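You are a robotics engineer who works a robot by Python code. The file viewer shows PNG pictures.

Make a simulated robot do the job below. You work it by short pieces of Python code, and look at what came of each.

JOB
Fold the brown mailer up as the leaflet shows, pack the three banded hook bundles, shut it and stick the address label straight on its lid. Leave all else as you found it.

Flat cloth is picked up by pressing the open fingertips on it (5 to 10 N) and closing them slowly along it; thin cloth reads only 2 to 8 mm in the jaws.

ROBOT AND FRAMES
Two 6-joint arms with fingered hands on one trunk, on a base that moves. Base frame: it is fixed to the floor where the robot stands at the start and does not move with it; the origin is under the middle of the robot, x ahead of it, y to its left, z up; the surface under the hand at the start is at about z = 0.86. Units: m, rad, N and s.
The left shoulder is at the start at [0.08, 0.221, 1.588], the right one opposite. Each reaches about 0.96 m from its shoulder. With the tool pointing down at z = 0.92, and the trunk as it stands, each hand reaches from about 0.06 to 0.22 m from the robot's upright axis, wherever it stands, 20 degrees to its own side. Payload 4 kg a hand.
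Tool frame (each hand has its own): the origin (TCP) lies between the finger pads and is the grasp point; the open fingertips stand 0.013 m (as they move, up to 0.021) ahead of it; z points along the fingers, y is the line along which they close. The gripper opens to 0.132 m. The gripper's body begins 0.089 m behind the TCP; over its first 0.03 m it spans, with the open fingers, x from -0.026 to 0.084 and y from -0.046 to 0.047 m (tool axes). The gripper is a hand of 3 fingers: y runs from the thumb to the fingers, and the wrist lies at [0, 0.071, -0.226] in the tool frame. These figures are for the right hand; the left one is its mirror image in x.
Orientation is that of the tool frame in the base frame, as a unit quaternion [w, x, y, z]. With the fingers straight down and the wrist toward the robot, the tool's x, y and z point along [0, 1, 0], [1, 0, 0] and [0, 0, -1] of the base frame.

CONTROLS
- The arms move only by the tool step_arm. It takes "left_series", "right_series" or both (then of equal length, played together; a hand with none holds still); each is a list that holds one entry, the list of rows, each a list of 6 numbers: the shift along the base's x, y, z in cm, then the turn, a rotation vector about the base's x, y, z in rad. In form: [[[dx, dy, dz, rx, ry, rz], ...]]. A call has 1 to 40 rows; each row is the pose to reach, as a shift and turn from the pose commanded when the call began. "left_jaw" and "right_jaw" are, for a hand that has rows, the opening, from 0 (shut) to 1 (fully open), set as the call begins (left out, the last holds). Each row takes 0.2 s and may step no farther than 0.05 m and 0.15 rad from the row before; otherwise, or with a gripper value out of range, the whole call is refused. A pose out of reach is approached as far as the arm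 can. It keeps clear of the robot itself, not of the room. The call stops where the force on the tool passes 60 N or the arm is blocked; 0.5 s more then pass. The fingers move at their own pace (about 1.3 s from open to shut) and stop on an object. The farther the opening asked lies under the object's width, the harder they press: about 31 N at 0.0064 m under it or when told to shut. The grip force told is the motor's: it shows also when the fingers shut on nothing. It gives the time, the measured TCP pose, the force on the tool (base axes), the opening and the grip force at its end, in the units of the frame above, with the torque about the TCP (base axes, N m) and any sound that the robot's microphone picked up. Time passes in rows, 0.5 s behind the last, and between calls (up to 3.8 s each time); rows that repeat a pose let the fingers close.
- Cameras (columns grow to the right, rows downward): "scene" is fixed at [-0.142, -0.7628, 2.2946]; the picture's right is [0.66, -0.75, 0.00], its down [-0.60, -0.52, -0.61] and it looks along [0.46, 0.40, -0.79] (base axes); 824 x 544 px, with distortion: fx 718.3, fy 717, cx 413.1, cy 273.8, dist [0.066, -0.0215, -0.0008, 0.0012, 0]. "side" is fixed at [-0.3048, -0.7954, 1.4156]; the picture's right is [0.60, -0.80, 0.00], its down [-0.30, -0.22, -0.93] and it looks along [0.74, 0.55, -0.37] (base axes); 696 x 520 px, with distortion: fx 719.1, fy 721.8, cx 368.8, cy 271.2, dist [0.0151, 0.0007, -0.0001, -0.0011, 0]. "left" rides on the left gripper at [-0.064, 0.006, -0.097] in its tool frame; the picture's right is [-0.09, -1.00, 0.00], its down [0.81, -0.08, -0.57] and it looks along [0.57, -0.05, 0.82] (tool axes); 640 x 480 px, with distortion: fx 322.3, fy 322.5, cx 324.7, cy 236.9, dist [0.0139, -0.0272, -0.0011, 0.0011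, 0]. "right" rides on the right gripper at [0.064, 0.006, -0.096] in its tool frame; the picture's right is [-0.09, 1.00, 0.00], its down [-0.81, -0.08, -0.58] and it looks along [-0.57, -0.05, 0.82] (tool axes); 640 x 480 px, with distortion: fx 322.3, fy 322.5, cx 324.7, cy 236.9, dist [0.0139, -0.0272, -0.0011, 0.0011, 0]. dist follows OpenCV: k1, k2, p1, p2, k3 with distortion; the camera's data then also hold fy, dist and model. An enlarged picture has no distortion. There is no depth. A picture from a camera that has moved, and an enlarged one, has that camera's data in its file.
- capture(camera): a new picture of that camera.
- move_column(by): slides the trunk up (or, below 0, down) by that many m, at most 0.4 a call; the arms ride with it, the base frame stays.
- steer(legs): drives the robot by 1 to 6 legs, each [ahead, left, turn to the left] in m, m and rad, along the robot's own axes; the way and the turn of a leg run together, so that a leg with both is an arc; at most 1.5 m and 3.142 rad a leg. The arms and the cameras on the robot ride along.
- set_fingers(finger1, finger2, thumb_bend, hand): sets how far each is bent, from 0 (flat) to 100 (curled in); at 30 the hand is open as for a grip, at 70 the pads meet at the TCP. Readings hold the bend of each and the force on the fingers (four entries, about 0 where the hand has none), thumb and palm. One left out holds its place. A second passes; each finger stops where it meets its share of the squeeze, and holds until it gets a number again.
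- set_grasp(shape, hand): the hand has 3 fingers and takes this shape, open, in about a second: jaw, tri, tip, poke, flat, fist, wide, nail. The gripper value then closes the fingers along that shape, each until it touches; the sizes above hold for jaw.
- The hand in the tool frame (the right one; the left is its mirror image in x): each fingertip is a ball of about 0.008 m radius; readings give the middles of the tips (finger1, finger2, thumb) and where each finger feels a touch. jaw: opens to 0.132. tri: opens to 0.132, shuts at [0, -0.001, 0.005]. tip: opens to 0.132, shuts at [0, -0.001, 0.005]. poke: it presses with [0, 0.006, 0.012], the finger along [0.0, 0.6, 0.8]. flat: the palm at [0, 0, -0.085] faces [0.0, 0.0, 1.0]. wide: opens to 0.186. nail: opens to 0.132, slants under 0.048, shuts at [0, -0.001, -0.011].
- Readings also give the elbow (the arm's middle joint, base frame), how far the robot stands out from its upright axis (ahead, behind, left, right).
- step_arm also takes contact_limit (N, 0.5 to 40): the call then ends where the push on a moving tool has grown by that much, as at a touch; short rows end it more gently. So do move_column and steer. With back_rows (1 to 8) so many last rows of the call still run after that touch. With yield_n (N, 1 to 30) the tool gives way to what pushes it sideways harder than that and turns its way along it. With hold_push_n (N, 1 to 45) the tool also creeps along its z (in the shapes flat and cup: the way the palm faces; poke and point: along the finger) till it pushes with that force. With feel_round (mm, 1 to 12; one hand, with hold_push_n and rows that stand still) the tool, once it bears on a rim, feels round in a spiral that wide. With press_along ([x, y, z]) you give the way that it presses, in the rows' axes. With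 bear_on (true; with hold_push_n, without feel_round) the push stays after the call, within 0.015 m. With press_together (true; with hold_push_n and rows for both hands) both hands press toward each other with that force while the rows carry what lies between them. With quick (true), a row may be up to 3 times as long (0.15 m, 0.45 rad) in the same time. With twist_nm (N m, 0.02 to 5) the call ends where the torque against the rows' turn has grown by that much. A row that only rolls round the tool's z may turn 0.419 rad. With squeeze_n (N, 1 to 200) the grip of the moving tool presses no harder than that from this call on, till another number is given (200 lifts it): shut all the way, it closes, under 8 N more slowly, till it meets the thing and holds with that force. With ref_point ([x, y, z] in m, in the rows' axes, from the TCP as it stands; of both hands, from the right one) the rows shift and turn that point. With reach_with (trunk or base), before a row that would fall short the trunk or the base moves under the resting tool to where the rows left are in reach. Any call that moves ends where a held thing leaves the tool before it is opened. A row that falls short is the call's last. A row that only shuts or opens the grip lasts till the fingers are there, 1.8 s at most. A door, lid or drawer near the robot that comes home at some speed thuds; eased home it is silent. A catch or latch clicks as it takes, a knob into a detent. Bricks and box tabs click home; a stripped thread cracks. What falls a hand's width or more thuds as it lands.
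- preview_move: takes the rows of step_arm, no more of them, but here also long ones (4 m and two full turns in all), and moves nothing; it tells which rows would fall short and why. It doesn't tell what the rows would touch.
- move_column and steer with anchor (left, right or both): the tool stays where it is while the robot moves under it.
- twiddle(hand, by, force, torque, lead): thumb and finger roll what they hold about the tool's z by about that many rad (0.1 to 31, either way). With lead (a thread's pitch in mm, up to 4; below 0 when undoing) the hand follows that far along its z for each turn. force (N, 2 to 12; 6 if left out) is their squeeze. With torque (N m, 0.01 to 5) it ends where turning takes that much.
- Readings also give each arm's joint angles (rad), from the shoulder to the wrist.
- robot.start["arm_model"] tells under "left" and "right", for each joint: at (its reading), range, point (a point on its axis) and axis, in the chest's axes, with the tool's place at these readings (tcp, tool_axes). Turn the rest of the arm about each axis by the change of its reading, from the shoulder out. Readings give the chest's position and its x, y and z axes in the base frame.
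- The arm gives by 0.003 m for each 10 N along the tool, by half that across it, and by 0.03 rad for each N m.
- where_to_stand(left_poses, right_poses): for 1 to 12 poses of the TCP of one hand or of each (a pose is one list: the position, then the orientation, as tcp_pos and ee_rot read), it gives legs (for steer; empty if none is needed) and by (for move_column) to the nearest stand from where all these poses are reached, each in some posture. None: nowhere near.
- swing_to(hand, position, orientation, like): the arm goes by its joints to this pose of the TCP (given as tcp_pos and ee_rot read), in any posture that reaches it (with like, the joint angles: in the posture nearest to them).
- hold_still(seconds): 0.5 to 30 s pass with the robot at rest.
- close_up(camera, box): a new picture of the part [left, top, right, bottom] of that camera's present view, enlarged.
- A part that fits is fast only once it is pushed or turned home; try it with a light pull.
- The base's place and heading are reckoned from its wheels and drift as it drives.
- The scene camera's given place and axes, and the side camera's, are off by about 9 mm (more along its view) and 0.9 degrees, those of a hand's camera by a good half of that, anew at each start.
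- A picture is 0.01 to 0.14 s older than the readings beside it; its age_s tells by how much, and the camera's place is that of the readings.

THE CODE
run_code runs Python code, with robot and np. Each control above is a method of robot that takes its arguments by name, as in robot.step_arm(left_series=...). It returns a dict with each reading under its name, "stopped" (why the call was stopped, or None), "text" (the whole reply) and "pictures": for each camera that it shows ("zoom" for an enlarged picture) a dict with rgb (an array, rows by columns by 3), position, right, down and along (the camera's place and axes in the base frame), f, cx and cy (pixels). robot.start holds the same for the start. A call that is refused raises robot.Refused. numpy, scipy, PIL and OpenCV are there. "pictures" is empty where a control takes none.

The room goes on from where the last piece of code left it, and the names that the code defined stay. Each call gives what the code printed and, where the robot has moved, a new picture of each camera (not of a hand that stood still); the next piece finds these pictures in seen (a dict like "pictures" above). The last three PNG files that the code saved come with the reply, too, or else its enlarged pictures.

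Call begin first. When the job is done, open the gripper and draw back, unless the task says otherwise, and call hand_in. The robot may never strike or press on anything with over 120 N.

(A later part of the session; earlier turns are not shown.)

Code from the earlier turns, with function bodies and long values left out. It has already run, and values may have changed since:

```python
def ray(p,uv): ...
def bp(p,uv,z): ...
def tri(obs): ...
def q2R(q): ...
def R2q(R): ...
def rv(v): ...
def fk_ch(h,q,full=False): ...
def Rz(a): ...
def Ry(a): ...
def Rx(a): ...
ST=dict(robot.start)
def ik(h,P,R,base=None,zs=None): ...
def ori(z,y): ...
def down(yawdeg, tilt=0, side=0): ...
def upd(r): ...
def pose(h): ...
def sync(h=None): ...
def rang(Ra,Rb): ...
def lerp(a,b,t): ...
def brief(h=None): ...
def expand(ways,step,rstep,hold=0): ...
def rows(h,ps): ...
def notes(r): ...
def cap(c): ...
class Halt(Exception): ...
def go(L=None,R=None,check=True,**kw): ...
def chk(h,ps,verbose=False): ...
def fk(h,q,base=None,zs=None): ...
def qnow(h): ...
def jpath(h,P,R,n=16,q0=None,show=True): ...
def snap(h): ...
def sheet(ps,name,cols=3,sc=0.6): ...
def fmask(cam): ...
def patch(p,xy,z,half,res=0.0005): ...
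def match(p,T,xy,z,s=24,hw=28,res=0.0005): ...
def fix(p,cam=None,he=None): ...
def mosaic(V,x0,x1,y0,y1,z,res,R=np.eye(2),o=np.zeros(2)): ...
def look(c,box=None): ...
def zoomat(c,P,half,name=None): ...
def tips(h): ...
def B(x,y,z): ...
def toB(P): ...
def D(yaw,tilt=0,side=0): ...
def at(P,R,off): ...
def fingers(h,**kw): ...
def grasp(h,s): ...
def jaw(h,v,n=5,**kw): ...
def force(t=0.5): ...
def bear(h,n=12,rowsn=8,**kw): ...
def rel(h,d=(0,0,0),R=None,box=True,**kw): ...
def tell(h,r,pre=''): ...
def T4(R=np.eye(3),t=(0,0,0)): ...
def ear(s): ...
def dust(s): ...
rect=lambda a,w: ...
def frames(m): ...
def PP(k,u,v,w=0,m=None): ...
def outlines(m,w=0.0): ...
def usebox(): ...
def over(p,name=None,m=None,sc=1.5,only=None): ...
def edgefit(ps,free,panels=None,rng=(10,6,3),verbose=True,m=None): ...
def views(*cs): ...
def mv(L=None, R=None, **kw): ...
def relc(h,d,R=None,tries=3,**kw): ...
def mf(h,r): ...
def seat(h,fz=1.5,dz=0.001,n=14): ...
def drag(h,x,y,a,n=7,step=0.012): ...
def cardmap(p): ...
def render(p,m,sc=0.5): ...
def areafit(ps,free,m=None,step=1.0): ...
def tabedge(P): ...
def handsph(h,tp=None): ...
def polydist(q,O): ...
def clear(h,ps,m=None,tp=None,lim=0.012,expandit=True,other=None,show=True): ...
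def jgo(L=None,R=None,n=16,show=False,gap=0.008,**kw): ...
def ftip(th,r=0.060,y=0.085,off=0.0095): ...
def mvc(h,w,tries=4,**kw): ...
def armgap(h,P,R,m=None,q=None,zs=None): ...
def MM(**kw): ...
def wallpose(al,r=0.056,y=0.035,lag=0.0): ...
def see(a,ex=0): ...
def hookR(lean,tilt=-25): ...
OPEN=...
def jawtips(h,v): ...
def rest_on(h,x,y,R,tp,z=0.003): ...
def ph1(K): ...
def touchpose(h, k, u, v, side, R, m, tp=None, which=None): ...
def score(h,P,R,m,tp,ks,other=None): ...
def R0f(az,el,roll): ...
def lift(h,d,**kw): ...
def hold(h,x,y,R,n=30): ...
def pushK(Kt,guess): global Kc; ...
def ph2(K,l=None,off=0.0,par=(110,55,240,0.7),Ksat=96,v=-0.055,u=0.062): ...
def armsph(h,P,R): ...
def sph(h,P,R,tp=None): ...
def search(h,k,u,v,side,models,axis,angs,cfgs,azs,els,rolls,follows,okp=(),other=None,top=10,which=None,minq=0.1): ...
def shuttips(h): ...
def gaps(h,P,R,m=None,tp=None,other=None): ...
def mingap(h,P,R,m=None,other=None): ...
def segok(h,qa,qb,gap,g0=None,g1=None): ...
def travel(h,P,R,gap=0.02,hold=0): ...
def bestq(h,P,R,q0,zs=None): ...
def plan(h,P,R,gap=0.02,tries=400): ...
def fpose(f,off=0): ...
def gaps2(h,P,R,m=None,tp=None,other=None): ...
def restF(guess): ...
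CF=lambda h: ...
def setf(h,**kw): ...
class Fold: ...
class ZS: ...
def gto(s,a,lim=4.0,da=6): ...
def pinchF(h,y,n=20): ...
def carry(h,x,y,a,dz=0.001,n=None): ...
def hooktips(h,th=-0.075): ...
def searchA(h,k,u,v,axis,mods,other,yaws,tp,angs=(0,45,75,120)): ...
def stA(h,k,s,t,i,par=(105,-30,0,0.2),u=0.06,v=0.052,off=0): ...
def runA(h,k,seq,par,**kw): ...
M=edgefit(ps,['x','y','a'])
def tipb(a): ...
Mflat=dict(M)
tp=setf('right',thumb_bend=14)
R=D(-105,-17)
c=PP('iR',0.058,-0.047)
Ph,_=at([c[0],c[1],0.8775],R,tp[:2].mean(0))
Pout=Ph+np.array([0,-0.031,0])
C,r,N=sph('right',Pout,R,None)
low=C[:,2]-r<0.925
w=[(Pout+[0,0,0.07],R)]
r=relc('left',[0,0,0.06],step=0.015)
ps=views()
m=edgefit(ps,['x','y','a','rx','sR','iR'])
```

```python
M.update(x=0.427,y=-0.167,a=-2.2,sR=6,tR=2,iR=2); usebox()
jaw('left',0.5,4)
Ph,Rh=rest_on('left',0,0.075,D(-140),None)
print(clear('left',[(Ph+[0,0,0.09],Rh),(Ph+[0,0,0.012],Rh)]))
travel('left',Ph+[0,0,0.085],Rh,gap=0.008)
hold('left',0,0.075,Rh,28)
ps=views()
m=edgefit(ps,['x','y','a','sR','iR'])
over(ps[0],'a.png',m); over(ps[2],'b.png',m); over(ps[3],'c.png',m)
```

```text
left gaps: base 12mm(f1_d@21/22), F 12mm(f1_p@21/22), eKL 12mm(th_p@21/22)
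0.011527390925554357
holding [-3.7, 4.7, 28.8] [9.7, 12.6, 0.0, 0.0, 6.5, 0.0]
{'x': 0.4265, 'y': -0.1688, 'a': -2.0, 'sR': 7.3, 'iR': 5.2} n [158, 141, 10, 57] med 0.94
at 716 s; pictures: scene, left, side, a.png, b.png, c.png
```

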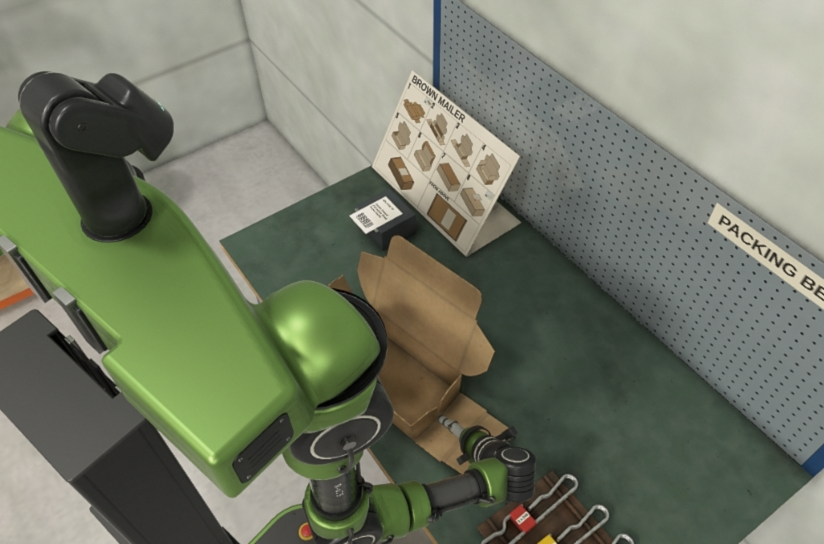

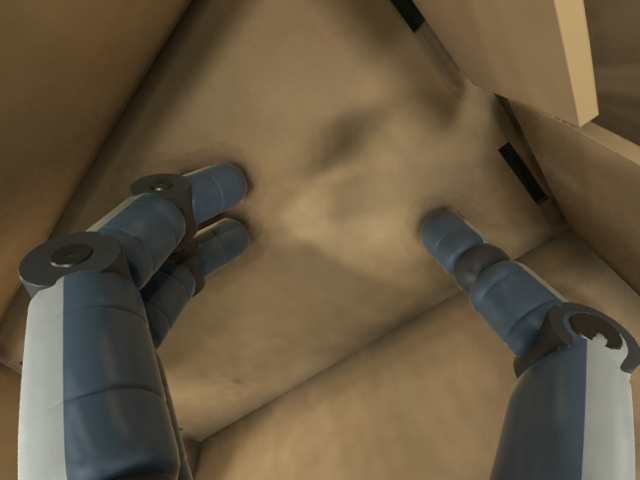

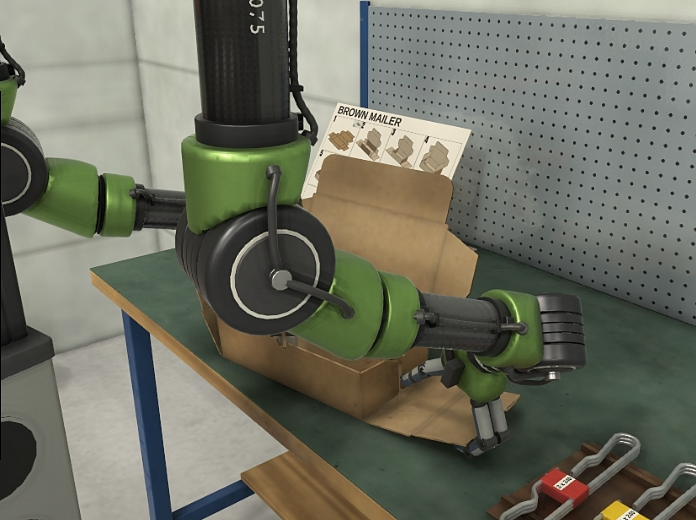

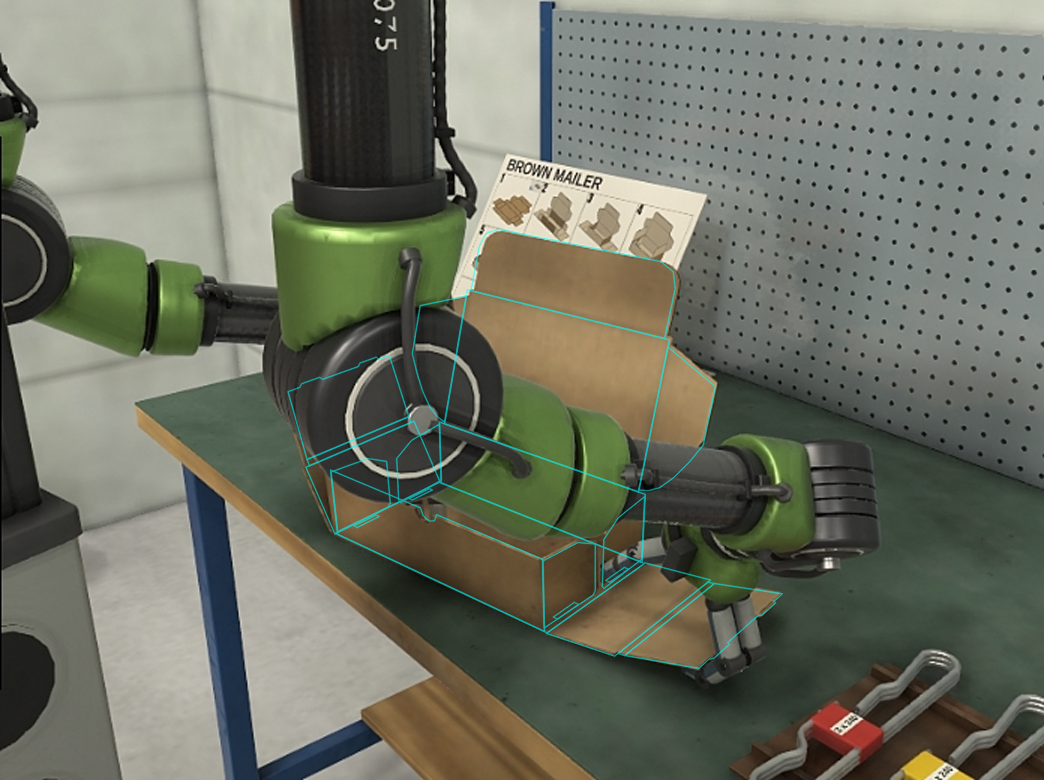

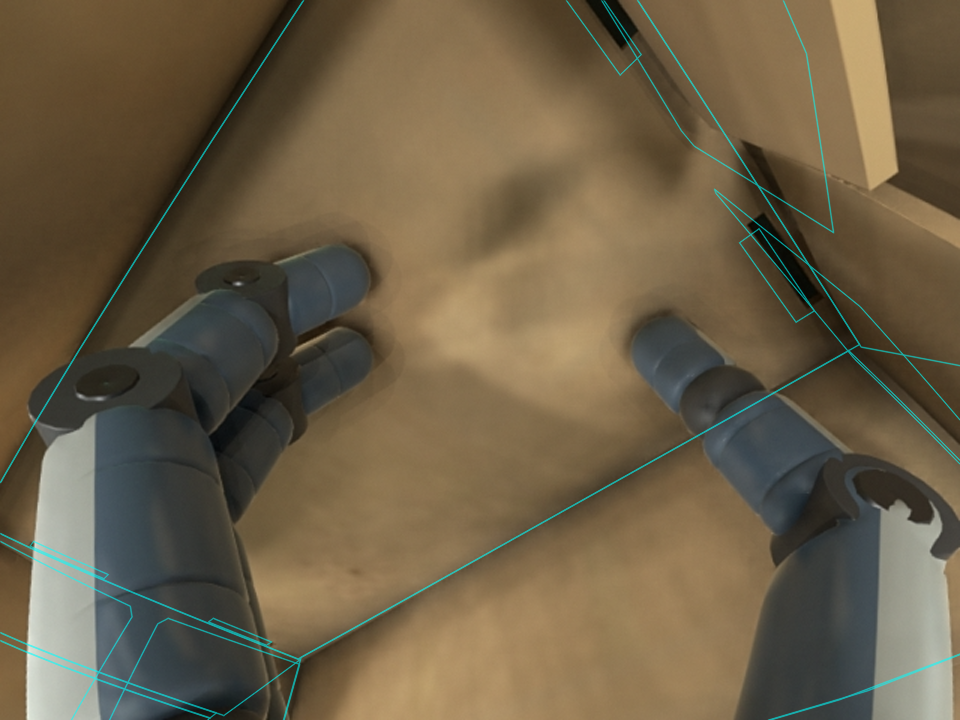

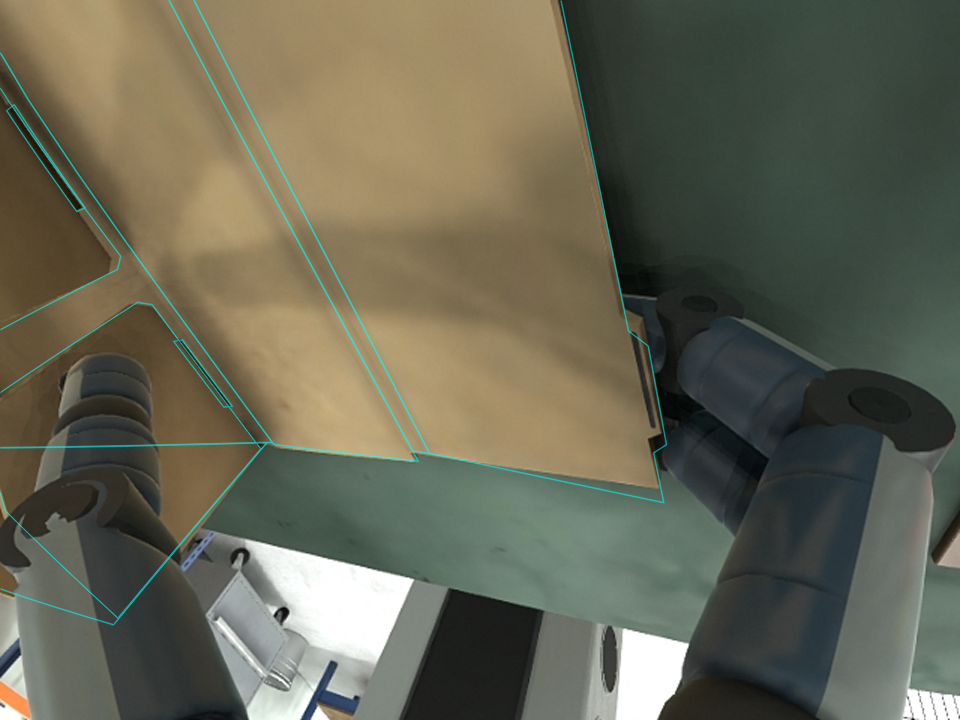

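```python
M.update(x=0.4265,y=-0.168,a=-2.0,sR=7.3,tR=2,iR=2); usebox()
tp=np.array(ST['right_fingertips'])
seq=[(12,3,3,0.058,-0.042),(20,5,5,0.057,-0.04),(30,7,7,0.056,-0.036),(45,7,7,0.055,-0.032),(60,7,7,0.055,-0.03),(75,7,7,0.055,-0.03),(90,7,7,0.055,-0.03),(90,22,22,0.055,-0.03)]
for par in [(-105,-20,0,0.2),(-105,-25,0,0.1),(-105,-30,0,0.2),(-105,-20,0,0),(-110,-25,0,0.2)]:
    print(par)
    for s in seq:
        (P,R_),mm=stA('right','iR',*s[:3],par=par,u=s[3],v=s[4])
        g=gaps('right',P,R_,mm); b=ik('right',P,R_)
        print('  ',s[:3],P.round(3),{k:(round(d*1e3),str(n)) for k,(d,n) in g.items() if d<0.012 or (k=='hand' and d<0.04)},max([round(x,2) for x,_ in b]) if b else None)
```

```text
(-105, -20, 0, 0.2)
   (12, 3, 3) [ 0.395 -0.422  0.887] {'iR': (0, 'f2_d')} 0.48
   (20, 5, 5) [ 0.397 -0.414  0.908] {'iR': (0, 'f2_d')} 0.49
   (30, 7, 7) [ 0.402 -0.401  0.932] {'iR': (0, 'f2_d')} 0.52
   (45, 7, 7) [ 0.407 -0.378  0.958] {'iR': (0, 'f2_d')} 0.56
   (60, 7, 7) [ 0.41  -0.349  0.977] {'iR': (0, 'f2_d')} 0.62
   (75, 7, 7) [ 0.411 -0.316  0.989] {'iR': (0, 'f2_d')} 0.65
   (90, 7, 7) [ 0.412 -0.28   0.991] {'iR': (0, 'f2_d'), 'hand': (38, 'body')} 0.66
   (90, 22, 22) [ 0.413 -0.252  0.978] {'iR': (0, 'f2_d'), 'hand': (2, 'body')} 0.73
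(-105, -25, 0, 0.1)
   (12, 3, 3) [ 0.395 -0.422  0.89 ] {'iR': (0, 'f2_d')} 0.4
   (20, 5, 5) [ 0.397 -0.414  0.912] {'iR': (0, 'f2_d')} 0.4
   (30, 7, 7) [ 0.402 -0.401  0.936] {'iR': (0, 'f2_d')} 0.42
   (45, 7, 7) [ 0.407 -0.378  0.963] {'iR': (0, 'f2_d')} 0.47
   (60, 7, 7) [ 0.41  -0.348  0.983] {'iR': (0, 'f2_d')} 0.53
   (75, 7, 7) [ 0.411 -0.315  0.995] {'iR': (0, 'f2_d')} 0.63
   (90, 7, 7) [ 0.412 -0.279  0.998] {'iR': (0, 'f2_d')} 0.68
   (90, 22, 22) [ 0.413 -0.25   0.986] {'iR': (0, 'f2_d'), 'hand': (25, 'th_d')} 0.71
(-105, -30, 0, 0.2)
   (12, 3, 3) [ 0.395 -0.422  0.892] {'iR': (0, 'f2_d')} 0.36
   (20, 5, 5) [ 0.397 -0.414  0.913] {'iR': (0, 'f2_d')} 0.38
   (30, 7, 7) [ 0.402 -0.401  0.937] {'iR': (0, 'f2_d')} 0.42
   (45, 7, 7) [ 0.407 -0.377  0.963] {'iR': (0, 'f2_d')} 0.48
   (60, 7, 7) [ 0.41  -0.348  0.982] {'iR': (0, 'f2_d')} 0.57
   (75, 7, 7) [ 0.411 -0.315  0.994] {'iR': (0, 'f2_d')} 0.66
   (90, 7, 7) [ 0.412 -0.279  0.996] {'iR': (0, 'f2_d')} 0.65
   (90, 22, 22) [ 0.413 -0.251  0.983] {'iR': (0, 'f2_d'), 'hand': (16, 'body')} 0.69
(-105, -20, 0, 0)
   (12, 3, 3) [ 0.395 -0.422  0.888] {'iR': (0, 'f2_d')} 0.43
   (20, 5, 5) [ 0.397 -0.414  0.911] {'iR': (0, 'f2_d')} 0.42
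   (30, 7, 7) [ 0.402 -0.401  0.936] {'iR': (0, 'f2_d')} 0.42
   (45, 7, 7) [ 0.407 -0.378  0.963] {'iR': (0, 'f2_d')} 0.45
   (60, 7, 7) [ 0.41  -0.348  0.984] {'iR': (0, 'f2_d')} 0.5
   (75, 7, 7) [ 0.411 -0.315  0.996] {'iR': (0, 'f2_d')} 0.59
   (90, 7, 7) [ 0.412 -0.279  1.   ] {'iR': (0, 'f2_d')} 0.69
   (90, 22, 22) [ 0.413 -0.25   0.99 ] {'iR': (0, 'f2_d'), 'hand': (22, 'th_d')} 0.75
(-110, -25, 0, 0.2)
   (12, 3, 3) [ 0.397 -0.423  0.889] {'iR': (0, 'f2_d')} 0.49
   (20, 5, 5) [ 0.399 -0.416  0.911] {'iR': (0, 'f2_d')} 0.51
   (30, 7, 7) [ 0.404 -0.403  0.935] {'iR': (0, 'f2_d')} 0.55
   (45, 7, 7) [ 0.409 -0.379  0.961] {'iR': (0, 'f2_d')} 0.61
   (60, 7, 7) [ 0.412 -0.35   0.98 ] {'iR': (0, 'f2_d')} 0.68
   (75, 7, 7) [ 0.413 -0.317  0.992] {'iR': (0, 'f2_d')} 0.63
   (90, 7, 7) [ 0.414 -0.281  0.994] {'iR': (0, 'f2_d')} 0.63
   (90, 22, 22) [ 0.415 -0.253  0.981] {'iR': (0, 'f2_d'), 'hand': (9, 'body')} 0.69
at 716 s; pictures: none, as the robot has not moved
```

```python
parR=(-105,-25,0,0.1)
mm=runA('right','iR',seq[:5],parR,contact_limit=5)
ps=views('side','scene','right')
m=edgefit(ps,['sR','iR'],m=mm)
over(ps[0],'a.png',m); over(ps[2],'c.png',m)
```

```text
right gaps: iR -0mm(f2_d@1/5)
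F [-0.0497 -0.5821 -0.78  ] [0.0, 0.8, 0.0, 0.1, 0.0, 0.1]  
{'sR': 59.9, 'iR': 3.9} n [144, 128, 94] med 1.07
at 723 s; pictures: scene, right, side, a.png, c.png
```

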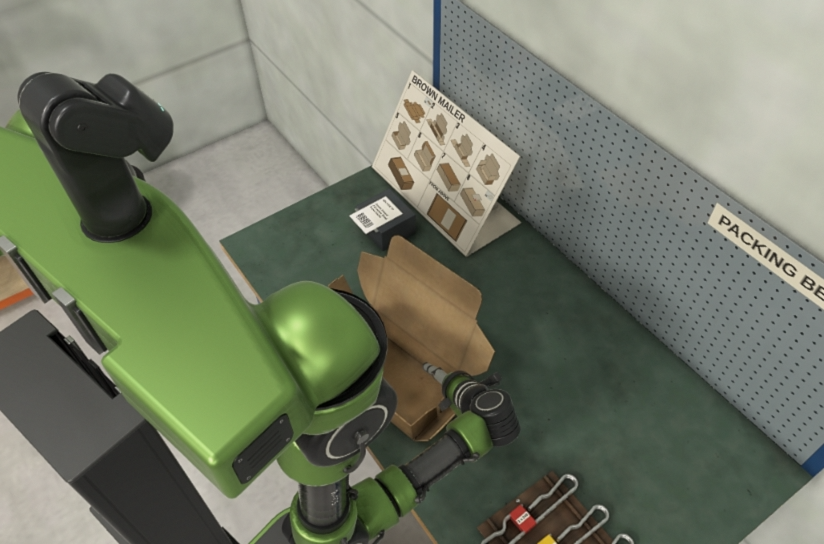

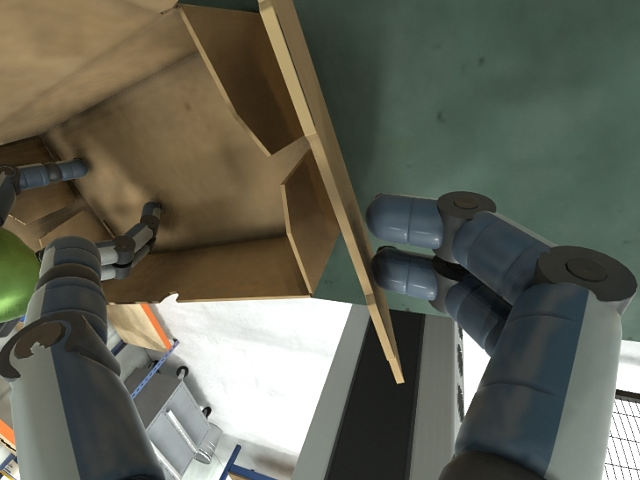

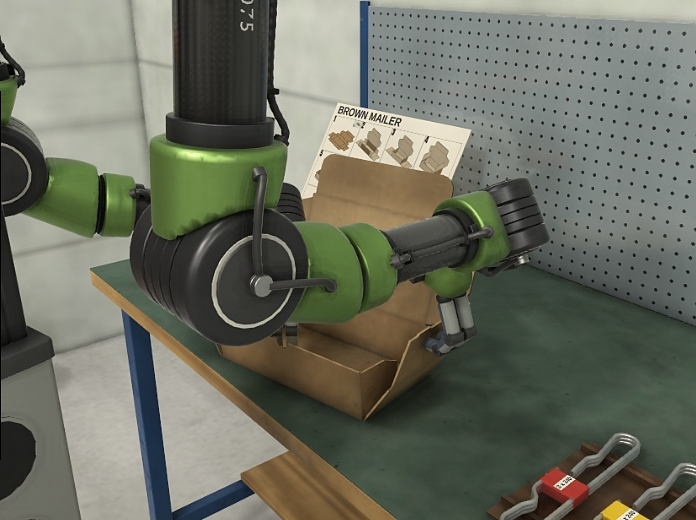

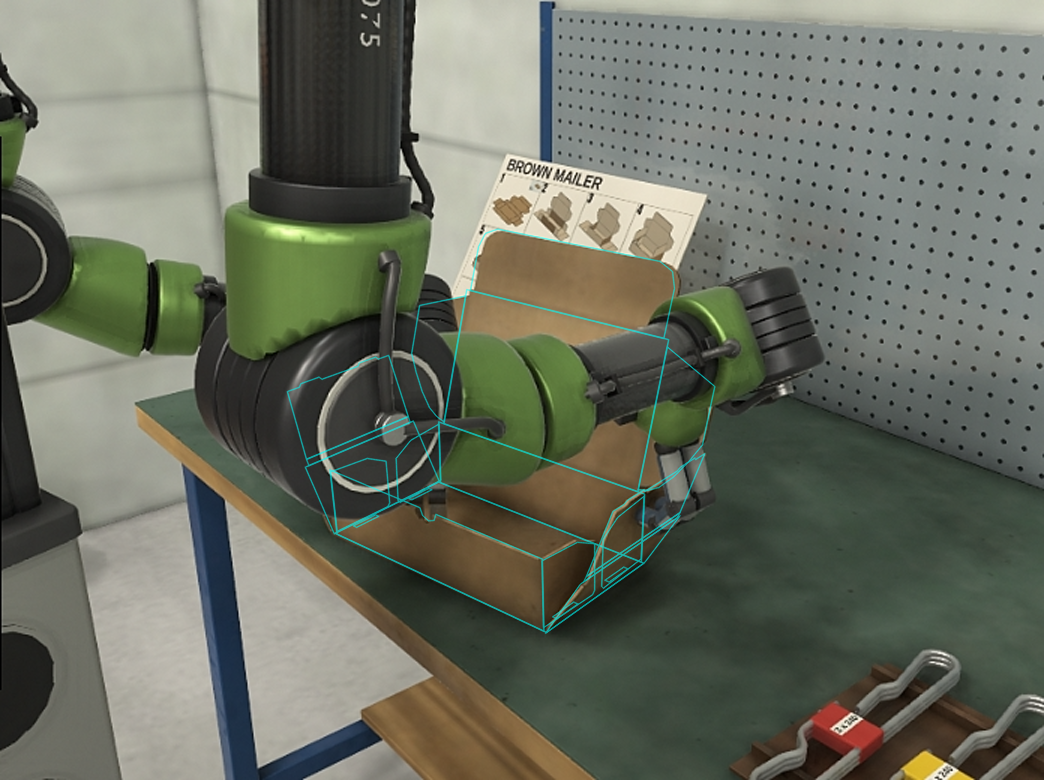

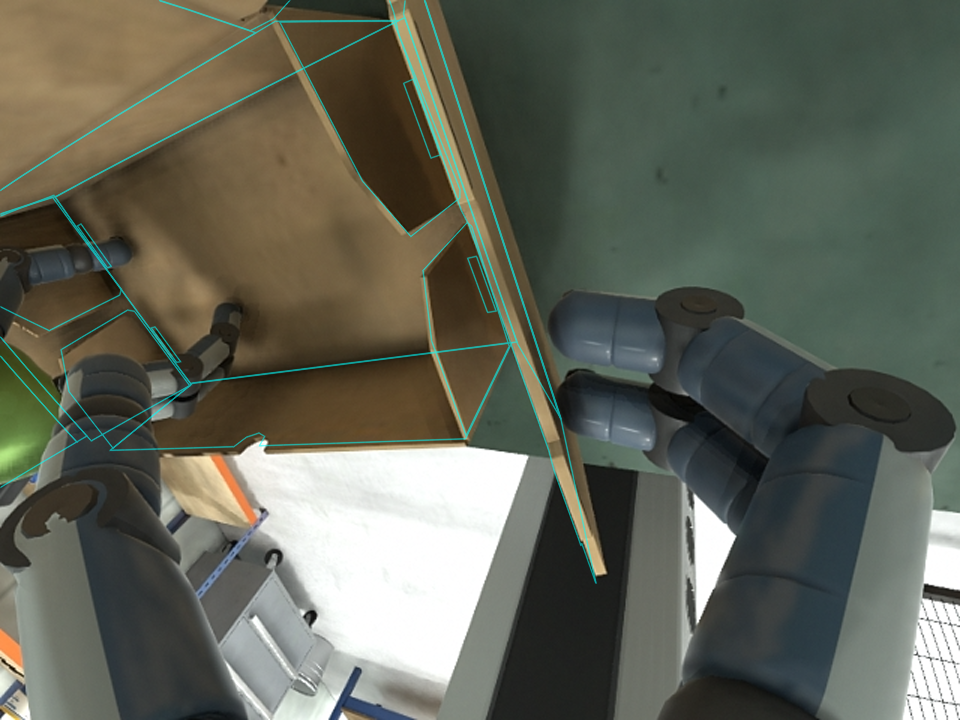

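```python
mm=runA('right','iR',seq[5:],parR,contact_limit=5)
ps=views('side','scene','right')
m=edgefit(ps,['sR','tR','iR'],m=mm)
over(ps[0],'a.png',m); over(ps[2],'c.png',m)
```

```text
right gaps: iR -0mm(f2_d@1/3), hand 23mm(th_d@2/3)
F [ 0.092  -2.3482  0.72  ] [0.1, 2.7, 0.0, 0.1, 0.1, 0.0]  
{'sR': 92.2, 'tR': 7.0, 'iR': 34.3} n [123, 89, 60] med 1.05
at 728 s; pictures: scene, right, side, a.png, c.png
```

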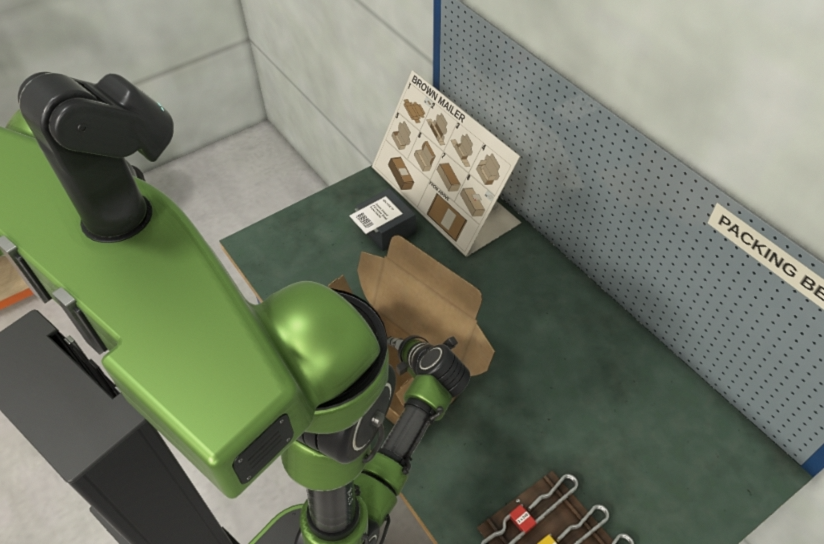

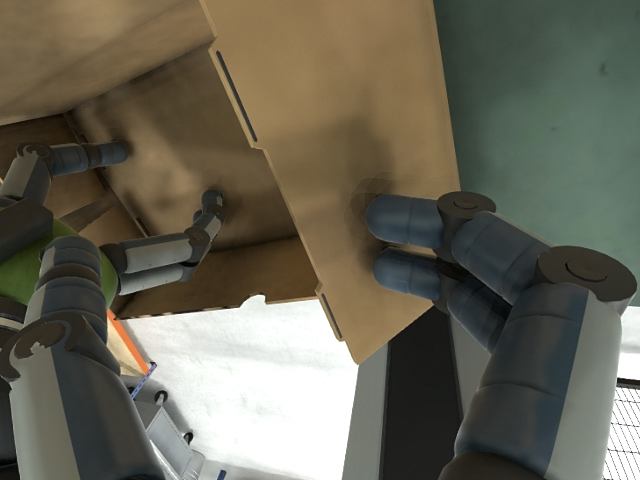

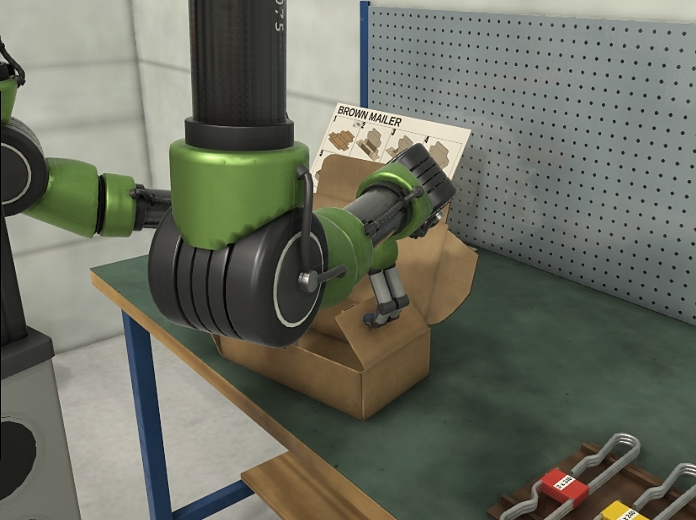

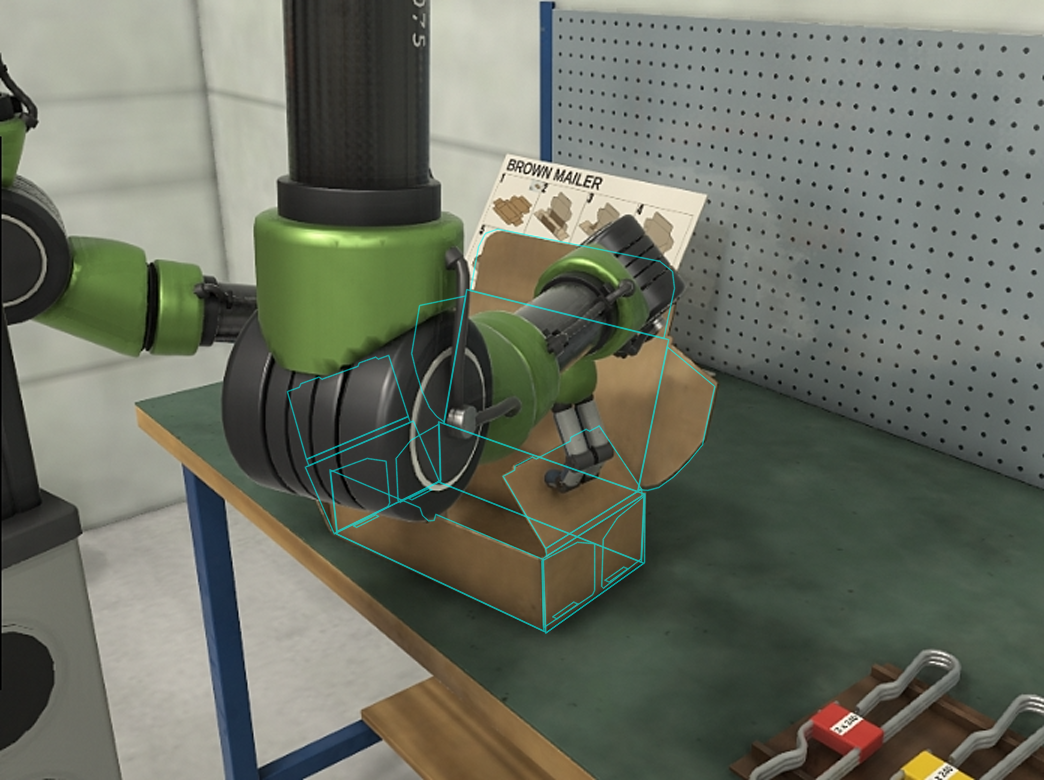

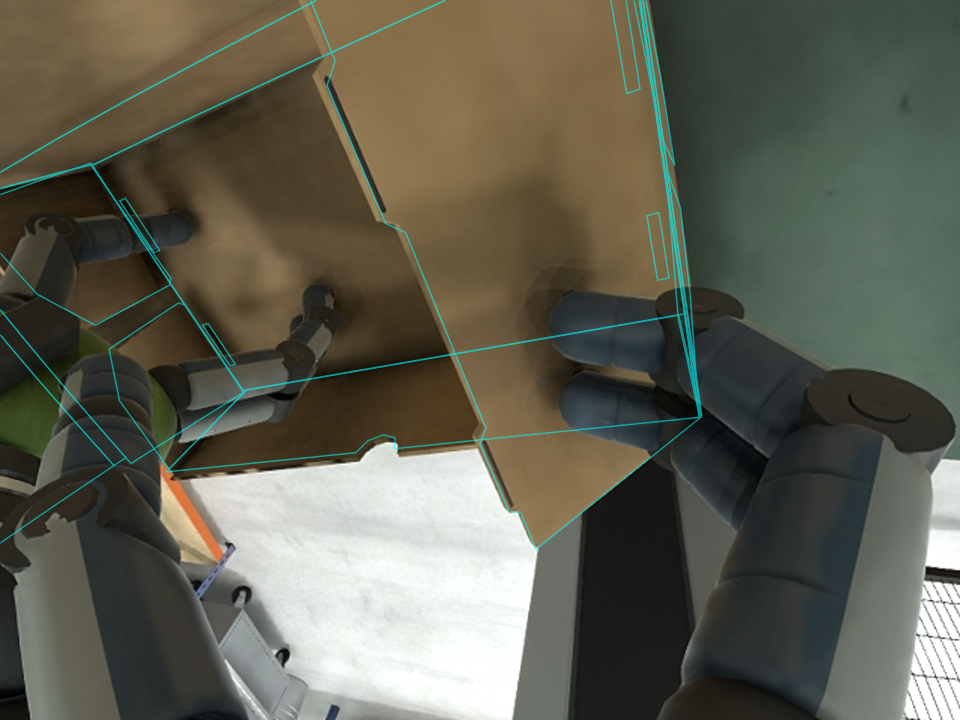

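```python
back=[(90,10,10,0.055,-0.03),(80,7,7,0.055,-0.03),(65,7,7,0.055,-0.03),(52,5,5,0.055,-0.03)]
mm=runA('right','iR',back,parR)
relc('right',[0,-0.02,0.07],step=0.02)
ps=views('side','scene','right')
m=edgefit(ps,['sR','iR'],m=MM(sR=60,tR=5,iR=6))
over(ps[0],'a.png',m); over(ps[2],'c.png',m)
```

```text
right gaps: iR -0mm(f2_d@1/4), hand 37mm(th_d@0/4)
F [-0.0824  0.0672 -0.24  ] [0.1, 0.0, 0.0, 0.0, 0.1, 0.0]  
{'sR': 59.5, 'iR': 6.8} n [151, 117, 110] med 1.06
at 733 s; pictures: scene, right, side, a.png, c.png
```

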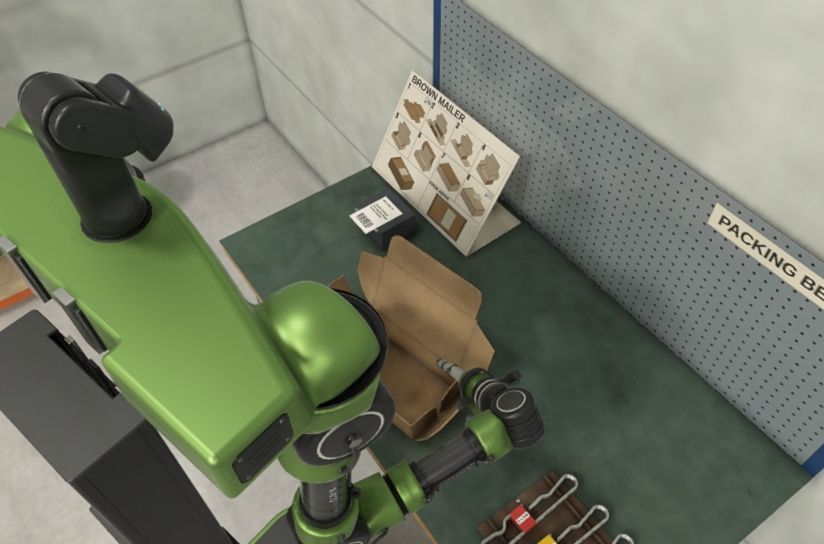

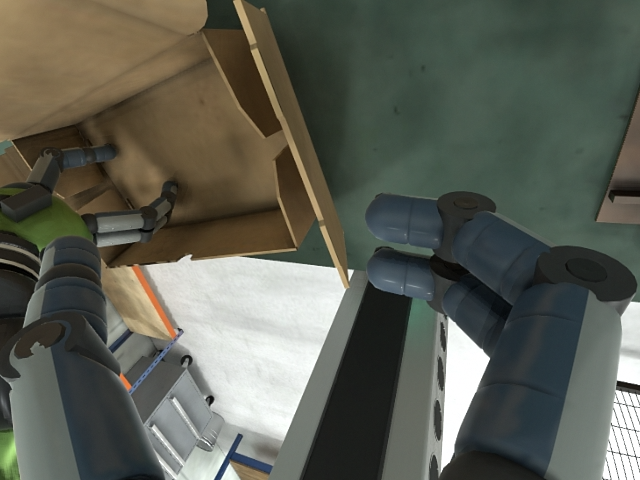

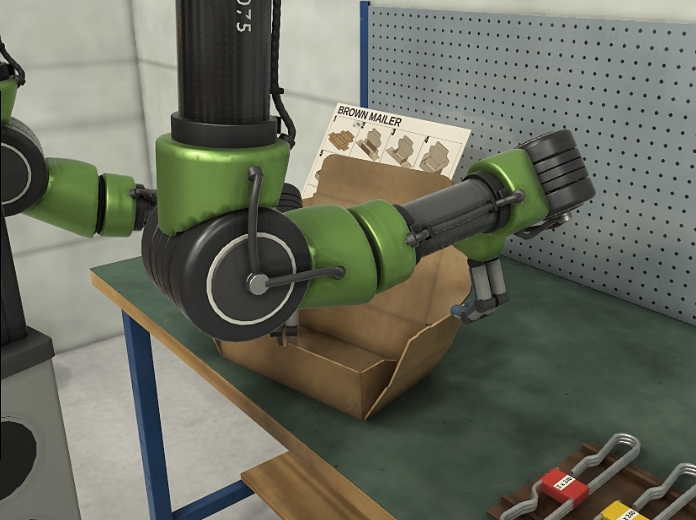

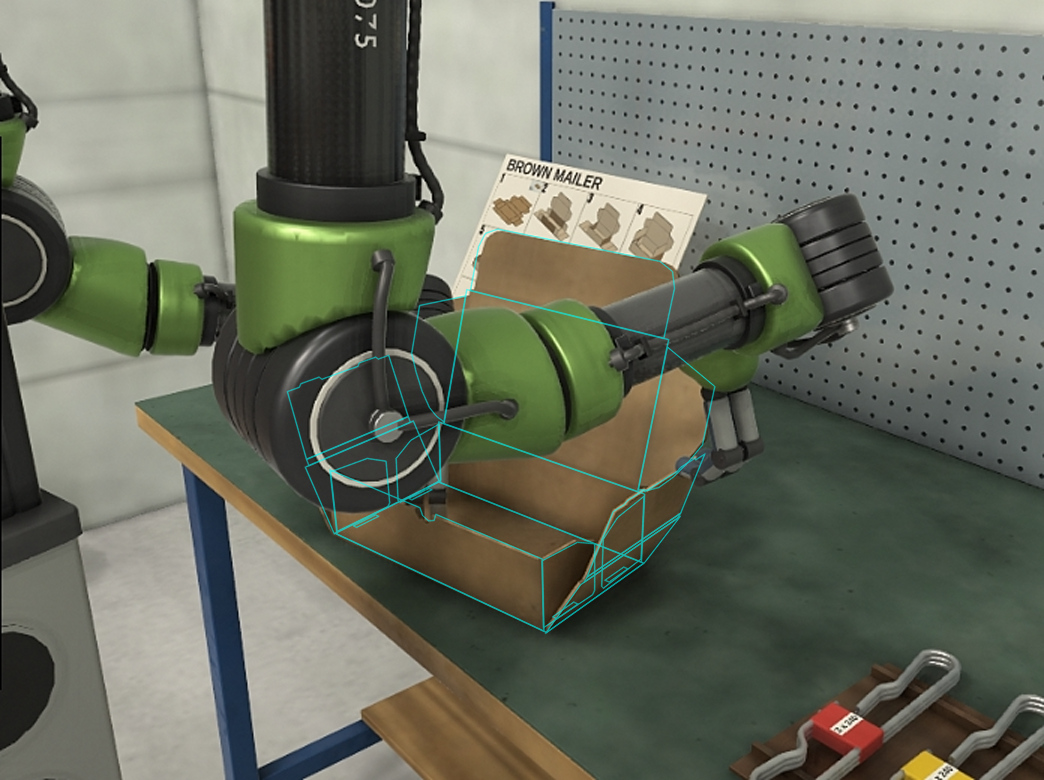

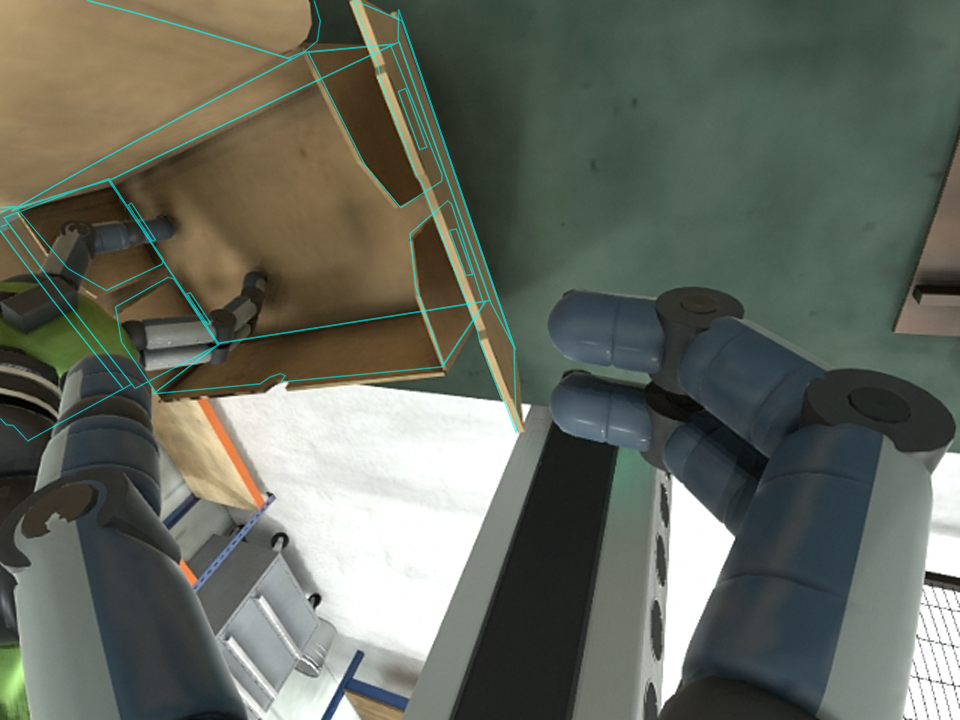

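```python
M.update(sR=59.5,tR=5,iR=6.8)
print(OPEN)
def stB(h,s,phi,u,tilt,jv,v=-0.005,off=0,dyaw=0,sd=0):
    S='L' if h=='left' else 'R'; sg=-1 if h=='left' else 1
    mm=MM(**{'s'+S:s,'t'+S:phi/2,'i'+S:phi/2}); R=D(sg*(90+dyaw),tilt,sg*sd); tp=jawtips(h,jv)
    Fr=frames(mm)['i'+S]; P,_=at((Fr@[u,v*sg,-0.0095-off,1])[:3],R,tp[:2].mean(0))
    th=np.linalg.inv(frames(mm)['s'+S])@np.r_[P+R@tp[2],1]
    return (P,R),mm,tp,(th[0],-th[2]-0.0095)
def solveB(h,s,phi,u,zt,g):
    from scipy.optimize import least_squares
    f=lambda x:(np.array(stB(h,s,phi,u,x[0],x[1])[3])-[zt,g])*1e3
    r=least_squares(f,[30,0.5],x_scale=[50,1]); return r.x
for phi,u,zt,g in [(45,.055,.045,.004),(60,.055,.045,.004),(75,.055,.042,.003),(90,.055,.04,.003),(105,.055,.038,.002),(120,.052,.036,.002),(135,.05,.034,.002),(150,.047,.033,.001),(165,.045,.032,0.001),(180,.043,.032,0)]:
    tl,jv=solveB('right',90,phi,u,zt,g)
    (P,R),mm,tp,th=stB('right',90,phi,u,tl,jv)
    gg=gaps('right',P,R,mm,tp); b=ik('right',P,R)
    print(phi,'tilt %.0f jaw %.3f'%(tl,jv),P.round(3),{k:(round(d*1e3),str(n)) for k,(d,n) in gg.items() if d<0.012 or (k=='hand' and d<0.05)},[(round(x,2),q.round(1)) for x,q in b][:2])
print(qnow('right'))
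```

```text
{'left': [[-0.012, 0.074, 0.005], [0.012, 0.074, 0.005], [0, -0.075, 0.004]], 'right': [[0.012, 0.074, 0.005], [-0.012, 0.074, 0.005], [0, -0.075, 0.004]]}
45 tilt 60 jaw 0.593 [ 0.417 -0.302  0.95 ] {'eFR': (4, 'th_d'), 'eKR': (8, 'th_d'), 'sR': (4, 'th_d'), 'iR': (0, 'f1_d')} [(0.54, array([ 0.1, -0.1,  1.5,  0.4, -1.5, -1.7])), (0.07, array([ 0.1, -0.1,  1.5, -2.8,  1.5,  1.4]))]
60 tilt 51 jaw 0.579 [ 0.417 -0.296  0.946] {'eFR': (4, 'th_d'), 'eKR': (8, 'th_d'), 'sR': (4, 'th_d'), 'iR': (0, 'f1_d')} [(0.52, array([ 0. , -0.1,  1.6,  0.2, -1.5, -1.6])), (-0.09, array([ 0. , -0.1,  1.6, -3. ,  1.5,  1.6]))]
75 tilt 43 jaw 0.565 [ 0.417 -0.291  0.938] {'eFR': (3, 'th_d'), 'eKR': (7, 'th_d'), 'sR': (3, 'th_d'), 'iR': (0, 'f1_d')} [(0.5, array([-0.1, -0.1,  1.6,  0.1, -1.5, -1.5])), (-0.22, array([-0.1, -0.1,  1.6, -3.1,  1.5,  1.7]))]
90 tilt 35 jaw 0.536 [ 0.417 -0.288  0.93 ] {'eFR': (3, 'th_d'), 'eKR': (7, 'th_d'), 'sR': (3, 'th_d'), 'iR': (0, 'f1_d')} [(0.46, array([-0.2, -0.1,  1.6, -0.1, -1.5, -1.3])), (-0.19, array([-0.2, -0.1,  1.6,  3.1,  1.5,  1.8]))]
105 tilt 27 jaw 0.486 [ 0.417 -0.286  0.922] {'eFR': (2, 'th_d'), 'eKR': (7, 'th_d'), 'sR': (2, 'th_d'), 'iR': (0, 'f2_d')} [(0.42, array([-0.3, -0.1,  1.6, -0.2, -1.6, -1.3])), (-0.07, array([-0.3, -0.1,  1.6,  2.9,  1.6,  1.9]))]
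120 tilt 21 jaw 0.415 [ 0.417 -0.288  0.914] {'eFR': (2, 'th_d'), 'eKR': (7, 'th_d'), 'sR': (2, 'th_d'), 'iR': (0, 'f2_d')} [(0.38, array([-0.3, -0.1,  1.6, -0.3, -1.6, -1.2])), (0.03, array([-0.3, -0.1,  1.6,  2.8,  1.6,  1.9]))]
135 tilt 15 jaw 0.340 [ 0.417 -0.291  0.907] {'eFR': (2, 'th_d'), 'eKR': (7, 'th_d'), 'sR': (2, 'th_d'), 'iR': (0, 'f1_d'), 'hand': (42, 'wrist')} [(0.34, array([-0.4, -0. ,  1.5, -0.4, -1.7, -1.1])), (0.12, array([-0.4, -0. ,  1.5,  2.7,  1.7,  2. ]))]
150 tilt 10 jaw 0.247 [ 0.417 -0.296  0.903] {'eFR': (1, 'th_d'), 'eKR': (6, 'th_d'), 'sR': (1, 'th_d'), 'iR': (0, 'f2_d'), 'hand': (27, 'wrist')} [(0.31, array([-0.4, -0. ,  1.5, -0.5, -1.7, -1.1])), (0.18, array([-0.4, -0. ,  1.5,  2.7,  1.7,  2. ]))]
165 tilt 6 jaw 0.162 [ 0.417 -0.301  0.899] {'eFR': (1, 'th_d'), 'eKR': (6, 'th_d'), 'sR': (1, 'th_d'), 'iR': (0, 'f2_d'), 'hand': (13, 'wrist')} [(0.27, array([-0.5,  0. ,  1.4, -0.5, -1.7, -1.1])), (0.24, array([-0.5,  0. ,  1.4,  2.6,  1.7,  2.1]))]
180 tilt 2 jaw 0.068 [ 0.417 -0.305  0.898] {'eFR': (0, 'th_d'), 'eKR': (5, 'th_d'), 'sR': (0, 'th_d'), 'iR': (0, 'f2_d'), 'hand': (4, 'wrist')} [(0.25, array([-0.5,  0. ,  1.4, -0.6, -1.8, -1.1])), (0.25, array([-0.5,  0. ,  1.4,  2.6,  1.8,  2.1]))]
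[ 0.342 -0.216  1.936  1.045 -1.674  1.649]
at 733 s; pictures: none, as the robot has not moved
```

```python
relc('right',[0,-0.05,0.03],step=0.02)
grasp('right','jaw'); jaw('right',0.59,5); print(ST['right_fingertips'], jawtips('right',0.59))
(P,R),mm,tp,th=stB('right',59.5,12,0.055,60,0.59,off=0.02); print(P,th,{k:(round(d*1e3),str(n)) for k,(d,n) in gaps('right',P,R).items() if d<0.03})
w=plan('right',P,R,0.015); print(len(w)); 
print(np.array([p for p,_ in w])[::3])
clear('right',w,expandit=False,lim=0.03)
```

```text
[[0.0126, 0.0472, 0.005], [-0.0125, 0.0459, 0.0049], [-0.0003, -0.048, 0.0039]] [[ 0.012   0.0469  0.005 ]
 [-0.012   0.0469  0.005 ]
 [ 0.     -0.0479  0.004 ]]
[ 0.4126 -0.4234  0.9371] (np.float64(0.096042374500384), np.float64(0.09026028397467824)) {'iR': (19, 'f1_d'), 'table': (26, 'th_d'), 'tray': (28, 'th_p')}
33
[[ 0.4153 -0.4439  1.0673]
 [ 0.4403 -0.4647  1.06  ]
 [ 0.4624 -0.4789  1.0592]
 [ 0.4795 -0.4853  1.0625]
 [ 0.4897 -0.4842  1.067 ]
 [ 0.4916 -0.4768  1.0703]
 [ 0.4843 -0.4655  1.0704]
 [ 0.4677 -0.4535  1.0664]
 [ 0.4425 -0.4441  1.0581]
 [ 0.41   -0.4404  1.0465]
 [ 0.4094 -0.4335  0.9891]]
right gaps: iR 18mm(f1_d@31/33), table 26mm(th_d@32/33), tray 28mm(th_p@32/33)
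at 737 s; pictures: scene, right, side
```

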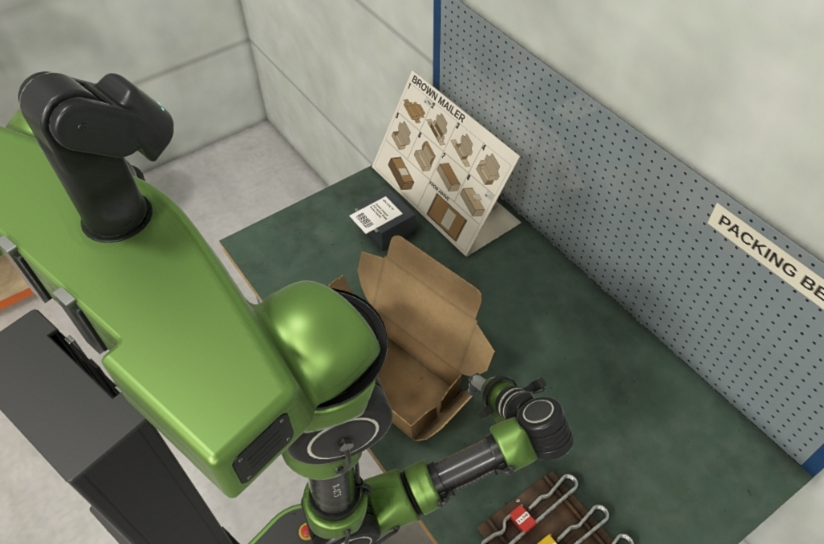

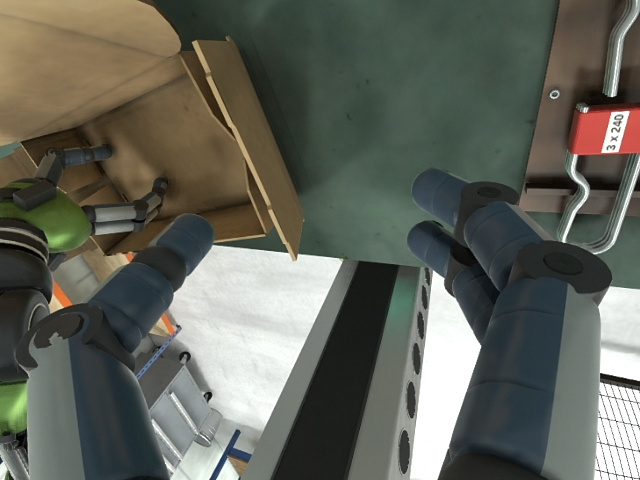

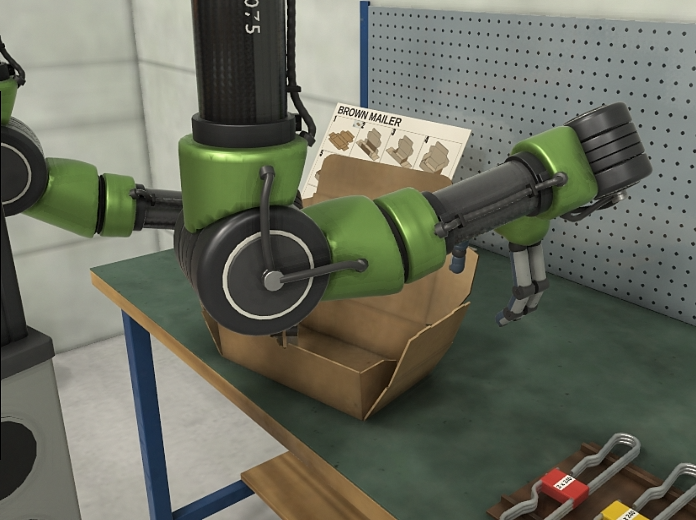

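```python
r=go(R=w,check=False,step=0.04,rstep=0.14,quiet=True); brief('right'); print(qnow('right'))
def runB(h,seq,jv=None,**kw):
    W=[stB(h,*s) for s in seq]; ws=[x[0] for x in W]
    if not chk(h,ws): raise Halt('ik')
    clear(h,ws,m=[x[1] for x in W],tp=W[-1][2],expandit=False,lim=0.0)
    if jv is not None: kw[h+'_jaw']=jv
    r=mvc(h,ws,step=0.008,rstep=0.08,hold=2,**kw)
    print(seq[-1][:2],'th',np.round(W[-1][3],4),'F',mf(h,r).round(1),ST[h+'_finger forces'],'op',ST[h+'_opening'],(r['stopped'] or '')[:80],r.get('sound',''))
    return W[-1][1],r
mm,r=runB('right',[(59.5,12,.055,60,.59),(70,14,.055,60,.59),(80,14,.055,60,.59),(90,14,.055,60,.59),(90,30,.055,60,.59),(90,45,.055,60,.59)],contact_limit=6)
ps=views('side','right'); over(ps[0],'a.png',mm); over(ps[1],'c.png',mm)
```

```text
R p [ 0.4118 -0.4235  0.9338] z [ 0.03  0.86 -0.5 ] y [0.02 0.5  0.86] F [0.0, -0.1, 0.3] op 0.078 fing [0.1, 0.0, 0.0, 0.0, 0.0, 0.0]
[ 0.463  0.     1.374  0.312 -1.524 -2.035]
right gaps: iR -0mm(f1_d@0/6)
(90, 45) th [0.0454 0.004 ] F [ 0.1 -2.1  0.6] [1.0, 1.0, 0.0, 0.0, 0.0, 0.0] op 0.0777
at 751 s; pictures: scene, right, side, a.png, c.png
```

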